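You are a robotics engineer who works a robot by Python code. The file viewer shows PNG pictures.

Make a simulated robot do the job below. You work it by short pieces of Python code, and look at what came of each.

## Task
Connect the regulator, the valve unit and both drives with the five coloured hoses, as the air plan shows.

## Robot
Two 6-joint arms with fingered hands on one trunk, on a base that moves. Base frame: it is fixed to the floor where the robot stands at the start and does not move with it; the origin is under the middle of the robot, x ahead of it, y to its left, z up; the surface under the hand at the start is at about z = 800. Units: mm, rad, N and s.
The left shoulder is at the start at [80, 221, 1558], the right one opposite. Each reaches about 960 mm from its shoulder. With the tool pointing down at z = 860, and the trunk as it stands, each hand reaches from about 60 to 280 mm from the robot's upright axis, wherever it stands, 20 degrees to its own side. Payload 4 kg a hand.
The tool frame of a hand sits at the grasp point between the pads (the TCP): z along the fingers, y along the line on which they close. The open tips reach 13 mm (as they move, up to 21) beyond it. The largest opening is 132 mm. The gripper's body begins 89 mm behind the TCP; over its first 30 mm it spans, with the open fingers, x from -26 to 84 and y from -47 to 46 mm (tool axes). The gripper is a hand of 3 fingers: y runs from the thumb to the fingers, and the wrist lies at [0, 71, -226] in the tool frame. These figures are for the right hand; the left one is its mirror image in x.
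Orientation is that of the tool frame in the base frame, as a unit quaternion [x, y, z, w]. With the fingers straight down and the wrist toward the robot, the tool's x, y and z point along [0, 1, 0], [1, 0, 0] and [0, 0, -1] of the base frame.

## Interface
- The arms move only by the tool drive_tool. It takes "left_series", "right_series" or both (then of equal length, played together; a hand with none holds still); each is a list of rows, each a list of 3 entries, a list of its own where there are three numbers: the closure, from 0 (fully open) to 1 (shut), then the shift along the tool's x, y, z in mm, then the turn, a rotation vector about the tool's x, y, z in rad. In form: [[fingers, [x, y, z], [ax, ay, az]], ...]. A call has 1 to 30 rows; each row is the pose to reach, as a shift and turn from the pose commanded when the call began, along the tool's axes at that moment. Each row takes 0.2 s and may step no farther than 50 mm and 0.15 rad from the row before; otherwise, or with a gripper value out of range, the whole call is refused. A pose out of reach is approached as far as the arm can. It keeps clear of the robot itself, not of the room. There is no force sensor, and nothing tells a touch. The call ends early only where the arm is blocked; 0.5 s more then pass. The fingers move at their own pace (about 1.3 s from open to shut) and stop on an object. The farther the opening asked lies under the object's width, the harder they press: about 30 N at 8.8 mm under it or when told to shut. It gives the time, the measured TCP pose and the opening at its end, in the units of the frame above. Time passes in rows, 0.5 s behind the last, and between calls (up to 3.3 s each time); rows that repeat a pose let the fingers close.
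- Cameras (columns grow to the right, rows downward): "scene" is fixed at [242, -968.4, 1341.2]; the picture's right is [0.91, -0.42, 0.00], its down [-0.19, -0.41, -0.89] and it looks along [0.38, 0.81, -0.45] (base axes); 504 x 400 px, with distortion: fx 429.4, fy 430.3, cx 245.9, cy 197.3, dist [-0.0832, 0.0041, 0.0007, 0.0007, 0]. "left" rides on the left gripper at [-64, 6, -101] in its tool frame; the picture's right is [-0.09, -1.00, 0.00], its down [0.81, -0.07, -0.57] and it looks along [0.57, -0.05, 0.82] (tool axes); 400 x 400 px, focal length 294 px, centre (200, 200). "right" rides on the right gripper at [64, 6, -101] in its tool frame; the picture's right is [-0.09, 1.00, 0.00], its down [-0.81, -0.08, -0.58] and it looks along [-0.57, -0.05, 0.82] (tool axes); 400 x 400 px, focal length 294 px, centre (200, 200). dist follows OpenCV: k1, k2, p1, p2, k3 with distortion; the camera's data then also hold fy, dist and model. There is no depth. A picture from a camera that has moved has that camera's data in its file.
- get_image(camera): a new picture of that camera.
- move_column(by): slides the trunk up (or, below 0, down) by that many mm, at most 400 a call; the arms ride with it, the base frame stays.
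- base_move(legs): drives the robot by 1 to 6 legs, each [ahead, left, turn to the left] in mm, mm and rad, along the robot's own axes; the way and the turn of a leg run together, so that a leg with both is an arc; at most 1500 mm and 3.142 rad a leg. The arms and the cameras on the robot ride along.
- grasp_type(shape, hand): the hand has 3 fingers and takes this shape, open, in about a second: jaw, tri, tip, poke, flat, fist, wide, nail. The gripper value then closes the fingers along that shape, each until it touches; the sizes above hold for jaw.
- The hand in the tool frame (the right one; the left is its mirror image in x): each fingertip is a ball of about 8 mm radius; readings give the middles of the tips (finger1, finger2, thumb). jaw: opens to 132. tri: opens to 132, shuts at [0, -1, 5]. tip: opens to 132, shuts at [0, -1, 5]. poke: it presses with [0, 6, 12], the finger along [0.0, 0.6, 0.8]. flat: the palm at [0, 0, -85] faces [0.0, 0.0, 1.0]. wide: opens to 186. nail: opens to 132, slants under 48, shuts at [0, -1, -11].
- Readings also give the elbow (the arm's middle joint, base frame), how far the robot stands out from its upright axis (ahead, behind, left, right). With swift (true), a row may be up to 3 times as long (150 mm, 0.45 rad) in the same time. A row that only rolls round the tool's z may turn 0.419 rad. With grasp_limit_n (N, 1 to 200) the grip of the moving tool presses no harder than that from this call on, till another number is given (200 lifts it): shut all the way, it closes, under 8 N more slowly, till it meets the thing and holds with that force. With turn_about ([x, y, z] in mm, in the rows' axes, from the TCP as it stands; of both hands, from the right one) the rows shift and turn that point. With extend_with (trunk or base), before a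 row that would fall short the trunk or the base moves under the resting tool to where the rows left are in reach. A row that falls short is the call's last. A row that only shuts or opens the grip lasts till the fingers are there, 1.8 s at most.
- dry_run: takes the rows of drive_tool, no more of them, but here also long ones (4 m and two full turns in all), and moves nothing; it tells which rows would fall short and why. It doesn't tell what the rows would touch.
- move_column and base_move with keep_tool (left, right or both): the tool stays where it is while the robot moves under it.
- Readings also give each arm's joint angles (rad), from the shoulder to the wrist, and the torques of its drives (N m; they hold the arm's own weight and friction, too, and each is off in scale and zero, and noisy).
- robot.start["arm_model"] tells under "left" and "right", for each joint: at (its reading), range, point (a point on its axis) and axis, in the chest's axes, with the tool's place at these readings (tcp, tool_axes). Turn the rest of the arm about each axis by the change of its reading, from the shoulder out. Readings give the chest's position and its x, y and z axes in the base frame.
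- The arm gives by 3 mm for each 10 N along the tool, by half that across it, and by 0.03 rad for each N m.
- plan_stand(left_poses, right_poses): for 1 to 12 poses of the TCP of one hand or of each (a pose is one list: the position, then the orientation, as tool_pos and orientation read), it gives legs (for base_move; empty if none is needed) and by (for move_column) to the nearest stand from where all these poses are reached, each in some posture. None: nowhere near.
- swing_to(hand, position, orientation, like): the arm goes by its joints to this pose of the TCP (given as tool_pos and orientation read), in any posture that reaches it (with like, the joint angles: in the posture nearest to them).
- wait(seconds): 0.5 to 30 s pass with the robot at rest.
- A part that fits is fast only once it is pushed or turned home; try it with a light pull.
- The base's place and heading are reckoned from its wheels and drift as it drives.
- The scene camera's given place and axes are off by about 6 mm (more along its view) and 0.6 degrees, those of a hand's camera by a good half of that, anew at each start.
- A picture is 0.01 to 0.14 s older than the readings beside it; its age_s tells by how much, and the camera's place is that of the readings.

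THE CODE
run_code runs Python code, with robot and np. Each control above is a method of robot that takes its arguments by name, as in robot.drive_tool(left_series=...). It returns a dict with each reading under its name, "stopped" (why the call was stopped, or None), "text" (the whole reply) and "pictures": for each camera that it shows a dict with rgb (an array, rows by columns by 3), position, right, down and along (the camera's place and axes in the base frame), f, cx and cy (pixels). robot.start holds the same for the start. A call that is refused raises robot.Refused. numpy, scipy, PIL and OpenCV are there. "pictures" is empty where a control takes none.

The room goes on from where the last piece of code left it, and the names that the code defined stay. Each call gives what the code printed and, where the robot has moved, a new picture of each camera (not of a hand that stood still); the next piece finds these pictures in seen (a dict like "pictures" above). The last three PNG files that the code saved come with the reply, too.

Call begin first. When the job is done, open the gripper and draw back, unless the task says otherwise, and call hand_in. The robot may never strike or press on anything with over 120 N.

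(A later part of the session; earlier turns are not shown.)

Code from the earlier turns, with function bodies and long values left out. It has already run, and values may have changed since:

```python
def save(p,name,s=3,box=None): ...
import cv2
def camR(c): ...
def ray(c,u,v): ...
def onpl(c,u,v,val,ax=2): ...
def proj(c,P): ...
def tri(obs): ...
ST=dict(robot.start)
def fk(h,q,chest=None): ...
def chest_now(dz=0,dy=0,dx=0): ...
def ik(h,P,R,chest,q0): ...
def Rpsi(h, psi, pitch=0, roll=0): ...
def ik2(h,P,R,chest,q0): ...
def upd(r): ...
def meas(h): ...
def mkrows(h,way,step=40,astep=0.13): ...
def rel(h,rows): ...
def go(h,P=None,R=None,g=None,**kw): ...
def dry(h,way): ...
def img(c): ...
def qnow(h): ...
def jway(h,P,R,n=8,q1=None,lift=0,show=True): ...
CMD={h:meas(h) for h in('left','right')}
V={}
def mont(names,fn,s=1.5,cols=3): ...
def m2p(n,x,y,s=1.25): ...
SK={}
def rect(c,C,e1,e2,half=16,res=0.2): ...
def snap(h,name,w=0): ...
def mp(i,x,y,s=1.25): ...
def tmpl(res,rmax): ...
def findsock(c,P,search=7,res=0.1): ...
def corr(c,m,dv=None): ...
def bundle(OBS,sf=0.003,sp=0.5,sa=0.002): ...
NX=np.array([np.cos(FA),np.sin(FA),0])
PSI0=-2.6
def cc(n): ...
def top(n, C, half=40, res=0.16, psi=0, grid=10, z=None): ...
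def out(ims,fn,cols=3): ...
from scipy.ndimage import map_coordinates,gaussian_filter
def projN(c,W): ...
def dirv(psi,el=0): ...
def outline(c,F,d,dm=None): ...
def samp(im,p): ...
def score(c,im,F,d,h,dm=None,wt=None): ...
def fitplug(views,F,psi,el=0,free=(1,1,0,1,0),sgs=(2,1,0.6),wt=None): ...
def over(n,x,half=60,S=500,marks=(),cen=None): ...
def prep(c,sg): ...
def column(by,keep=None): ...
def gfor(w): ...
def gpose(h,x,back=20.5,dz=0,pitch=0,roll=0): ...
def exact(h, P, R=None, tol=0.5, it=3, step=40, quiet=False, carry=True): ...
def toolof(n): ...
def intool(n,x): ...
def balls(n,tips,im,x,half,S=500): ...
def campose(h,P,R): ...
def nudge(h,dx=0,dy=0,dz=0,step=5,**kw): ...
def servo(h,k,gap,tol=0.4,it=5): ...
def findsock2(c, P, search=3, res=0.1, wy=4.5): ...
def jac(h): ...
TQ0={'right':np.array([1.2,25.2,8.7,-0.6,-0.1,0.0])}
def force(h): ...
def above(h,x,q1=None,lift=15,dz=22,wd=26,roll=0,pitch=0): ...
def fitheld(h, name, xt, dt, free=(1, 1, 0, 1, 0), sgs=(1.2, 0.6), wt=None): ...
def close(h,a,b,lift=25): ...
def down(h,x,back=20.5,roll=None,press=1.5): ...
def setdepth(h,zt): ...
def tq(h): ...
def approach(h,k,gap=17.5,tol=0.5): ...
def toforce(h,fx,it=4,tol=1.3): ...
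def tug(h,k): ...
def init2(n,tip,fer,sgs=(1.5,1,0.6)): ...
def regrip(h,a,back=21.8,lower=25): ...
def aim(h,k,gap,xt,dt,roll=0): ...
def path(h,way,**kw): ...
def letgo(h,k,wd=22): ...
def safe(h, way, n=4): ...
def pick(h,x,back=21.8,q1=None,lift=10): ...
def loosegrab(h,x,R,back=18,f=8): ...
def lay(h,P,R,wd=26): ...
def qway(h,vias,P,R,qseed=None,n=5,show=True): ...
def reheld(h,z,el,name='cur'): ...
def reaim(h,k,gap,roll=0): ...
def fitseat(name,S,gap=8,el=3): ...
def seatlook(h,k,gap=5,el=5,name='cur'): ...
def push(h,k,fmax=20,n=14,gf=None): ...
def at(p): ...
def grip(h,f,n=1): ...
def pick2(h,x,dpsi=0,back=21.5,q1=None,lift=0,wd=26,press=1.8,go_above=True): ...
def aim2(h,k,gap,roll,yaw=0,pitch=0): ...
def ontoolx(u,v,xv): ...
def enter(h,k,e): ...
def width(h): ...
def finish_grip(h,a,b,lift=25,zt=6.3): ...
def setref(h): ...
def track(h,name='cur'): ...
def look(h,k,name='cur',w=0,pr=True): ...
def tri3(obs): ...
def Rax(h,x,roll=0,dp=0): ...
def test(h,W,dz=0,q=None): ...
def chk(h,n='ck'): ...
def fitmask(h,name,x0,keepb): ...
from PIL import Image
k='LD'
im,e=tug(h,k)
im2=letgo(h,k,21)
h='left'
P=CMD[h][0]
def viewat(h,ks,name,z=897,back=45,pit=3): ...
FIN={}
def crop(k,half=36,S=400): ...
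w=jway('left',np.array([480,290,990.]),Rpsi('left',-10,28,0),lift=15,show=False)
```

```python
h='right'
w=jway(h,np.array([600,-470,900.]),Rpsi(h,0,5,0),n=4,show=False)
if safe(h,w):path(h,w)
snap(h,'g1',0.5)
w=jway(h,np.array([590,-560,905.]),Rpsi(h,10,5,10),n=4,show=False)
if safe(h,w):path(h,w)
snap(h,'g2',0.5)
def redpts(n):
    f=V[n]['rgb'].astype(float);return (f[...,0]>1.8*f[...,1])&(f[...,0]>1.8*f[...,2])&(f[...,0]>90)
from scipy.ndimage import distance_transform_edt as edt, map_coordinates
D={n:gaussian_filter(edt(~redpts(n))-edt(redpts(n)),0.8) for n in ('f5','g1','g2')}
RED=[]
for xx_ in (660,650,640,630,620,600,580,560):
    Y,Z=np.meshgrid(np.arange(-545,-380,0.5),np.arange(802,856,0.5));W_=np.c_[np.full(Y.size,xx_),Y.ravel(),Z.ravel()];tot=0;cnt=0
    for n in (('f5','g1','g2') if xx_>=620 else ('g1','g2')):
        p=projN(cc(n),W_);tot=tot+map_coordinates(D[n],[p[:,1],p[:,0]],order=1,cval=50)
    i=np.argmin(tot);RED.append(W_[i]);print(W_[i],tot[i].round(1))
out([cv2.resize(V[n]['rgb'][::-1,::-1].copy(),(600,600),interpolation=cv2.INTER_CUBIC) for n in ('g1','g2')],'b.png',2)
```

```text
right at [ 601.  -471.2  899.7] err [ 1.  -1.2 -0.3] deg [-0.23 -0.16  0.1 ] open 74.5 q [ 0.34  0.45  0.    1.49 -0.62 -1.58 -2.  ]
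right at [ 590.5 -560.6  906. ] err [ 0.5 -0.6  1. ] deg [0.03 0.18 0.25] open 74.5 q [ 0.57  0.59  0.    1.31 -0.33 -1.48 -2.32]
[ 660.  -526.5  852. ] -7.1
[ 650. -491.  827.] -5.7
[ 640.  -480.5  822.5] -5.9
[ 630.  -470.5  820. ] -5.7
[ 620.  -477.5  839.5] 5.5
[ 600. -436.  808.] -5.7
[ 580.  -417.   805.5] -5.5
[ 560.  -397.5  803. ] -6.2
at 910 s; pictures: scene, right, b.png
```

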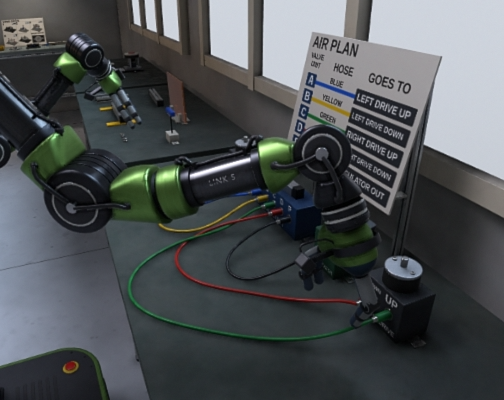

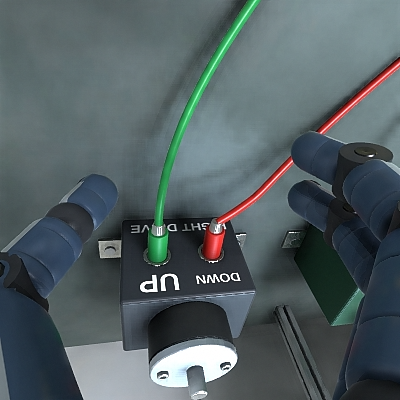

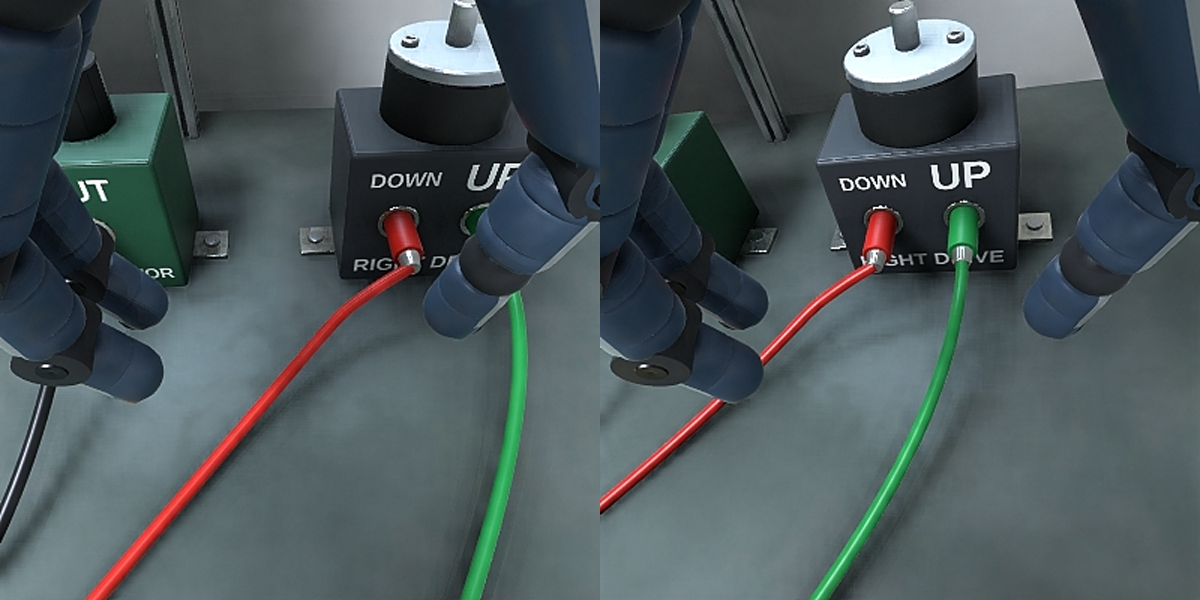

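```python
R0=Rpsi(h,0,0,0)
w=jway(h,np.array([640,-452,885.]),R0,n=4,show=False)
if safe(h,w):path(h,w)
go(h,g=gfor(3),quiet=True);go(h,quiet=True)
path(h,[(np.array([644,-452,831.]),R0)],step=10)
ims=[];TQ0[h]=tq(h)
for p in [(640,-470,831),(632,-488,832),(623,-505,834),(618,-520,836)]:
    path(h,[(np.array(p,float),R0)],step=7,quiet=True);snap(h,'q');ims.append(cv2.resize(V['q']['rgb'][::-1,::-1].copy(),(500,500)));print(force(h))
    if np.linalg.norm(force(h))>6:break
out(ims,'a.png',2)
save(snap('scene','s'),'c.png',6,(260,250,420,360))
```

```text
right at [ 641.9 -454.2  883.4] err [ 1.9 -2.2 -1.6] deg [-0.    0.11  0.23] open 74.5 q [ 0.28  0.59  0.    1.22 -0.67 -1.57 -1.94]
right at [ 646.2 -452.4  830. ] err [ 2.2 -0.4 -1. ] deg [0.11 0.11 0.23] open 3.4 q [ 0.28  0.59  0.    1.05 -0.67 -1.45 -1.84]
[-0.1  -0.16 -0.2 ]
[-0.04 -0.03  0.43]
[-0.76  0.02  0.01]
[ 0.   -0.4  -0.39]
at 920 s; pictures: scene, right, a.png, c.png
```

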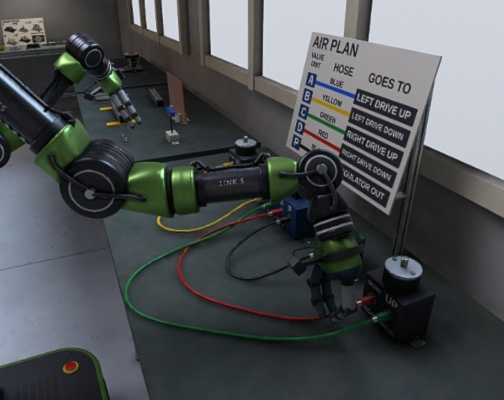

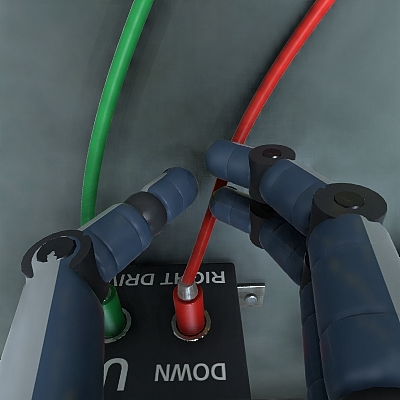

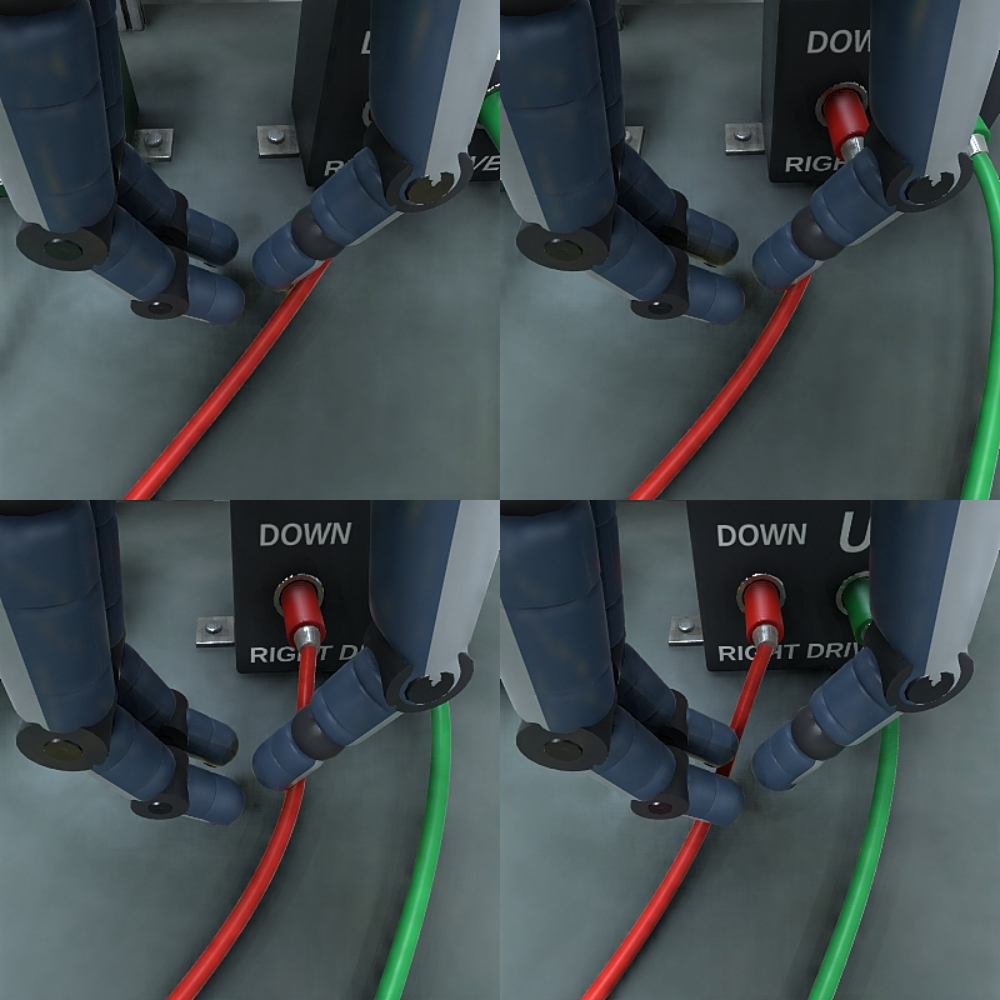

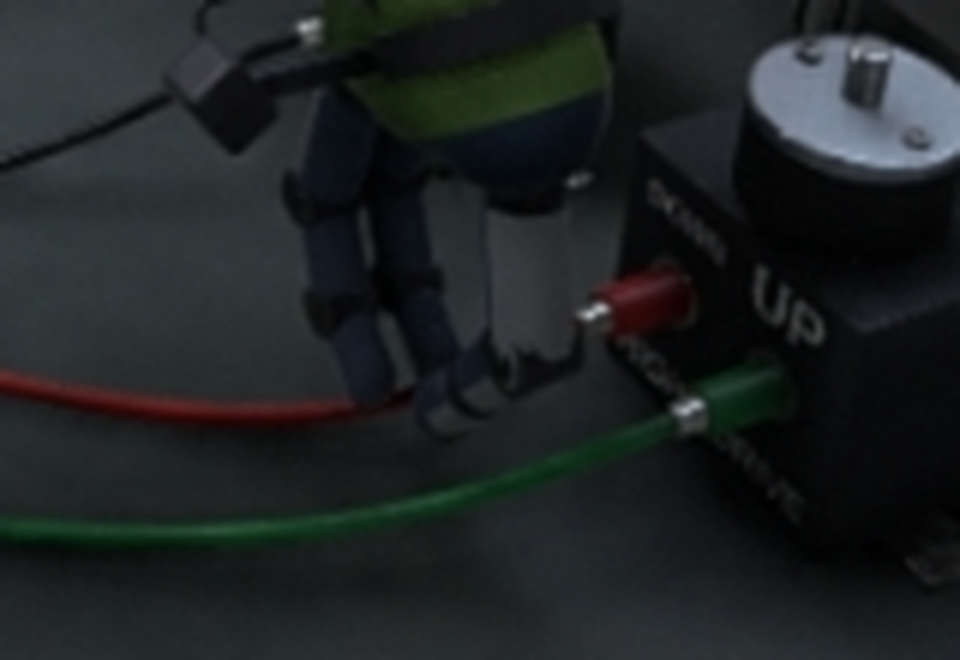

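```python
path(h,[(np.array([616,-520,865.]),R0),(np.array([605,-525,900.]),R0)],step=8)
go(h,g=gfor(75),quiet=True)
snap(h,'q',2.0);Image.fromarray(cv2.resize(V['q']['rgb'][::-1,::-1].copy(),(900,900),interpolation=cv2.INTER_CUBIC)).save('a.png')
save(snap('scene','s'),'c.png',6,(260,250,420,360))
```

```text
right at [ 607.6 -523.7  898.5] err [ 2.6  1.3 -1.5] deg [0.11 0.11 0.23] open 3.4 q [ 0.42  0.58  0.    1.29 -0.63 -1.54 -2.08]
at 925 s; pictures: scene, right, a.png, c.png
```

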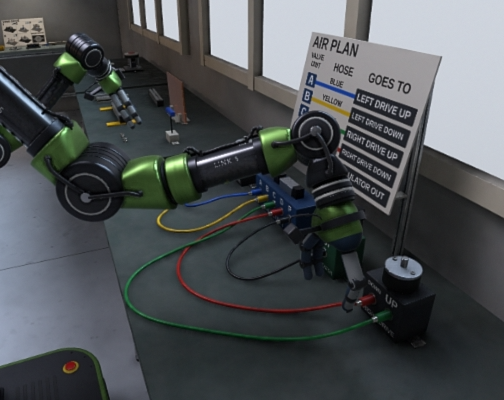

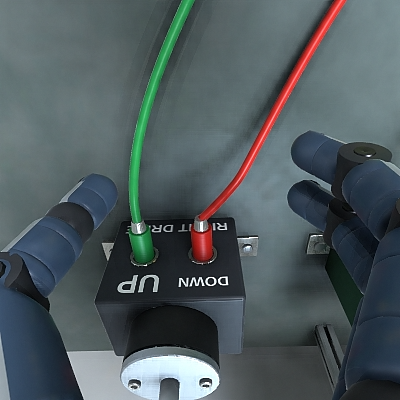

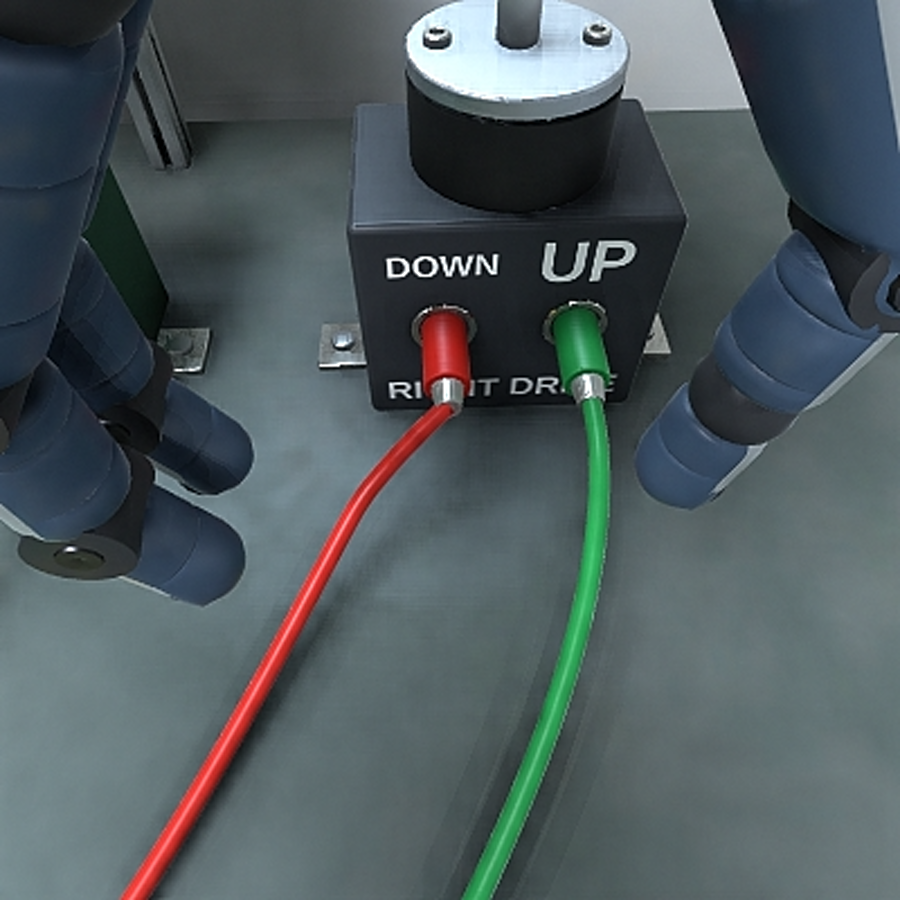

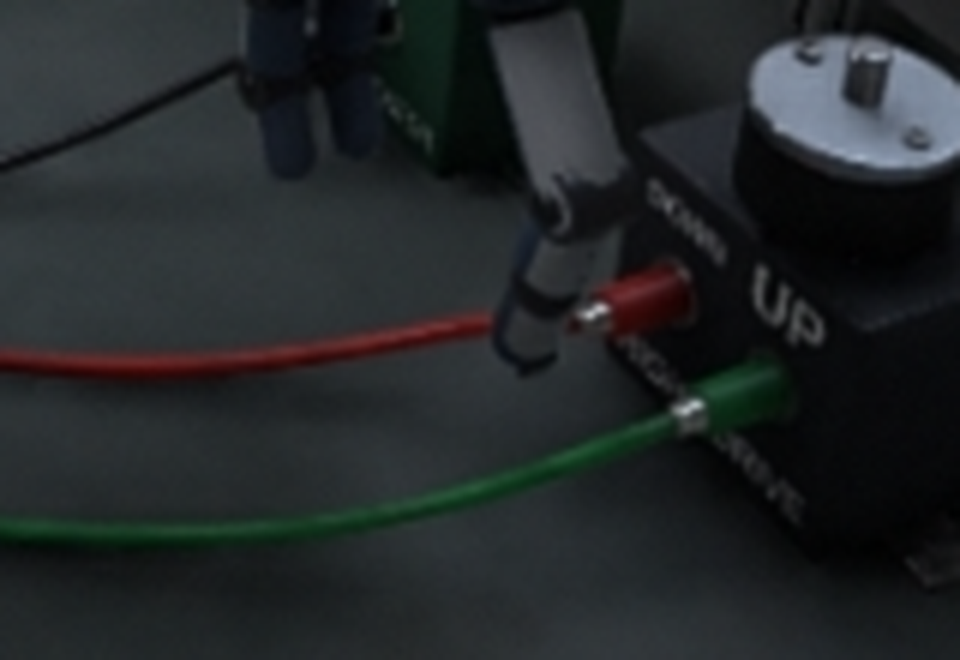

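```python
w=jway(h,np.array([470,-400,985.]),Rpsi(h,5,25,0),n=6,lift=15,show=False)
if safe(h,w):path(h,w)
go(h,g=0,quiet=True)
column(190)
upd(robot.wait(seconds=4))
save(snap('scene','s'),'c.png',4,(110,110,450,360))
out([cv2.resize(snap(n,'z')['rgb'][::-1,::-1].copy(),(700,700),interpolation=cv2.INTER_CUBIC) for n in ('left','right')],'a.png',2)
print(ST['left_opening'],ST['right_opening'])
```

```text
right at [ 469.  -400.3  985.2] err [-1.  -0.3  0.2] deg [-0.    0.13  0.29] open 75.1 q [ 0.39 -0.01  0.    2.34 -0.43 -1.62 -2.08]
chest [2.3, -0.5, 1543.5] None [array([ 481.3,  288.3, 1180.5]), array([ 469.7, -401.5, 1175.3])]
130.9 131.1
at 936 s; pictures: scene, right, left, c.png, a.png
```

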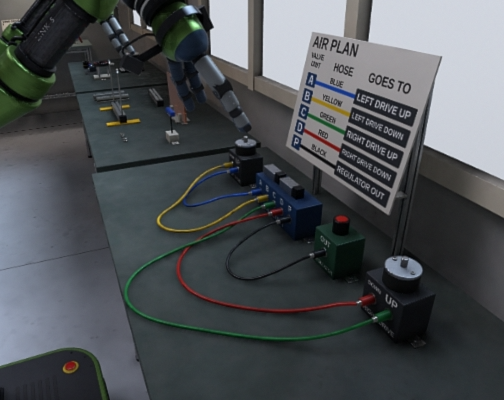

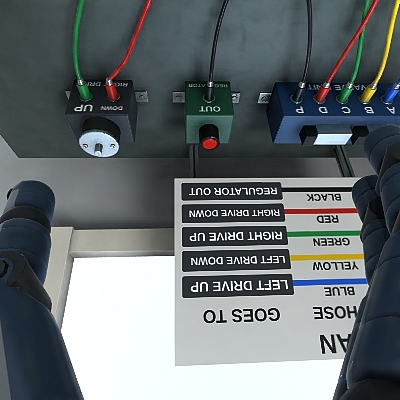

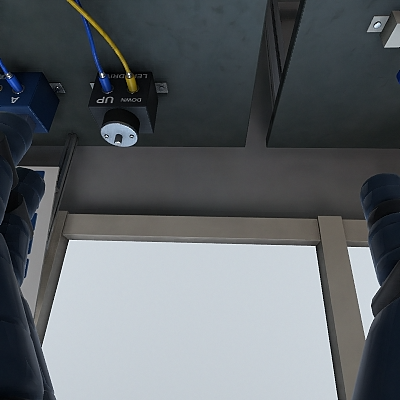

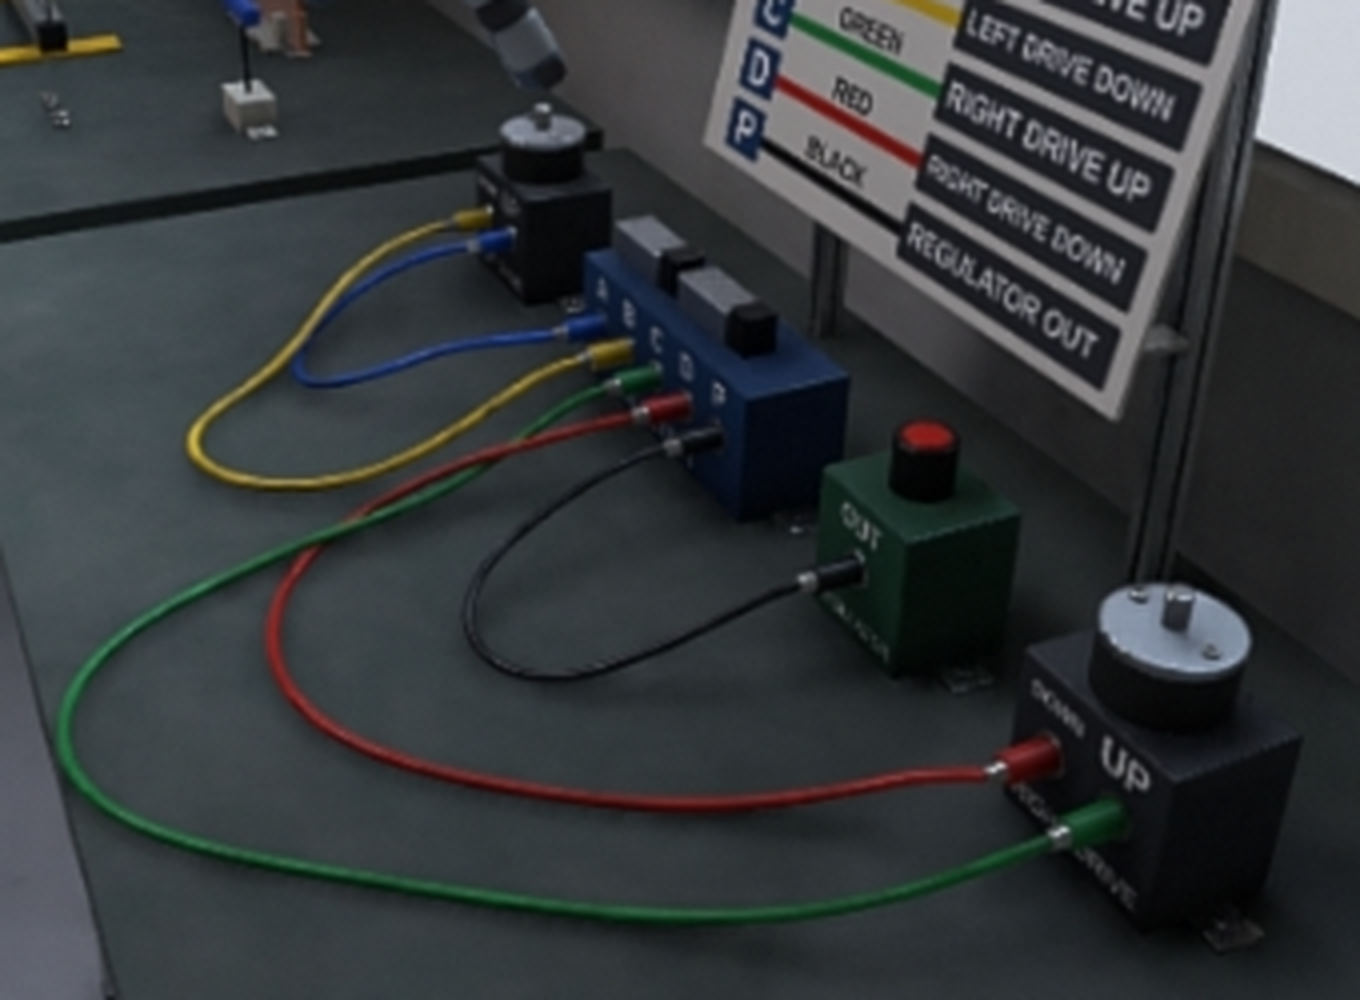

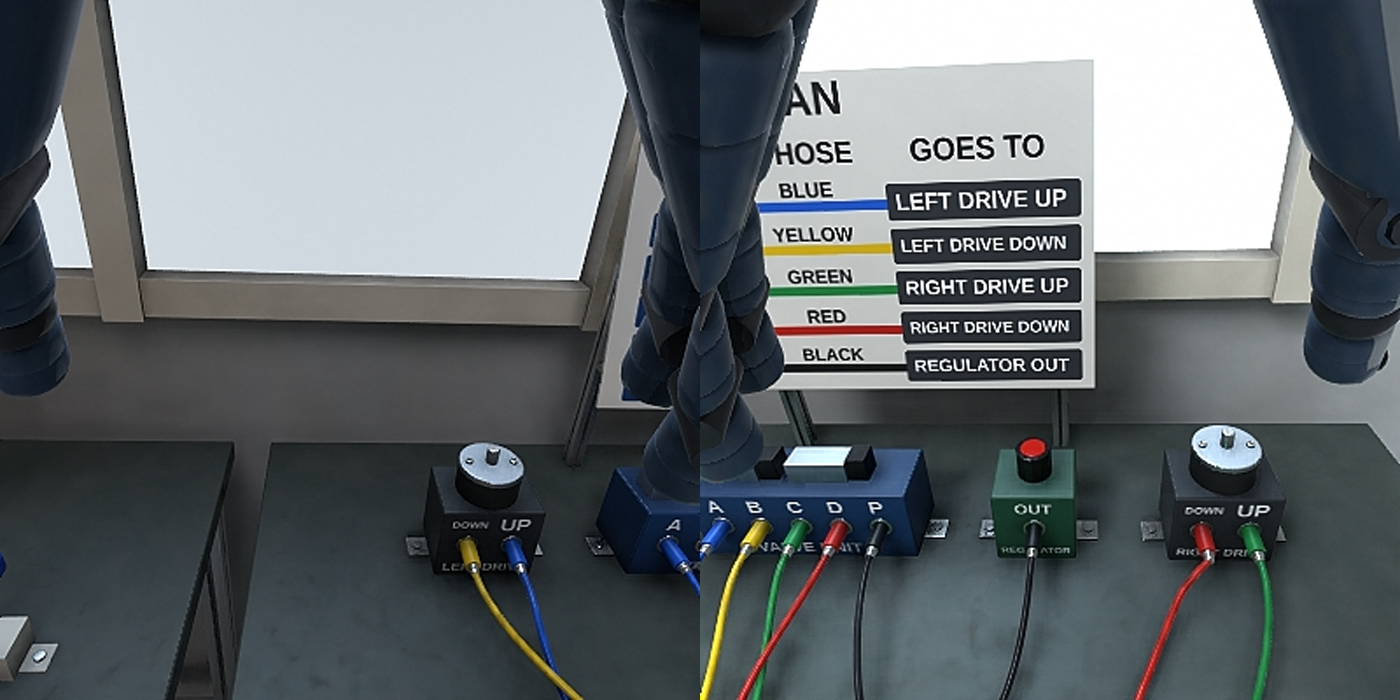

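Request:
hand_in()

```text
Handed in.
```

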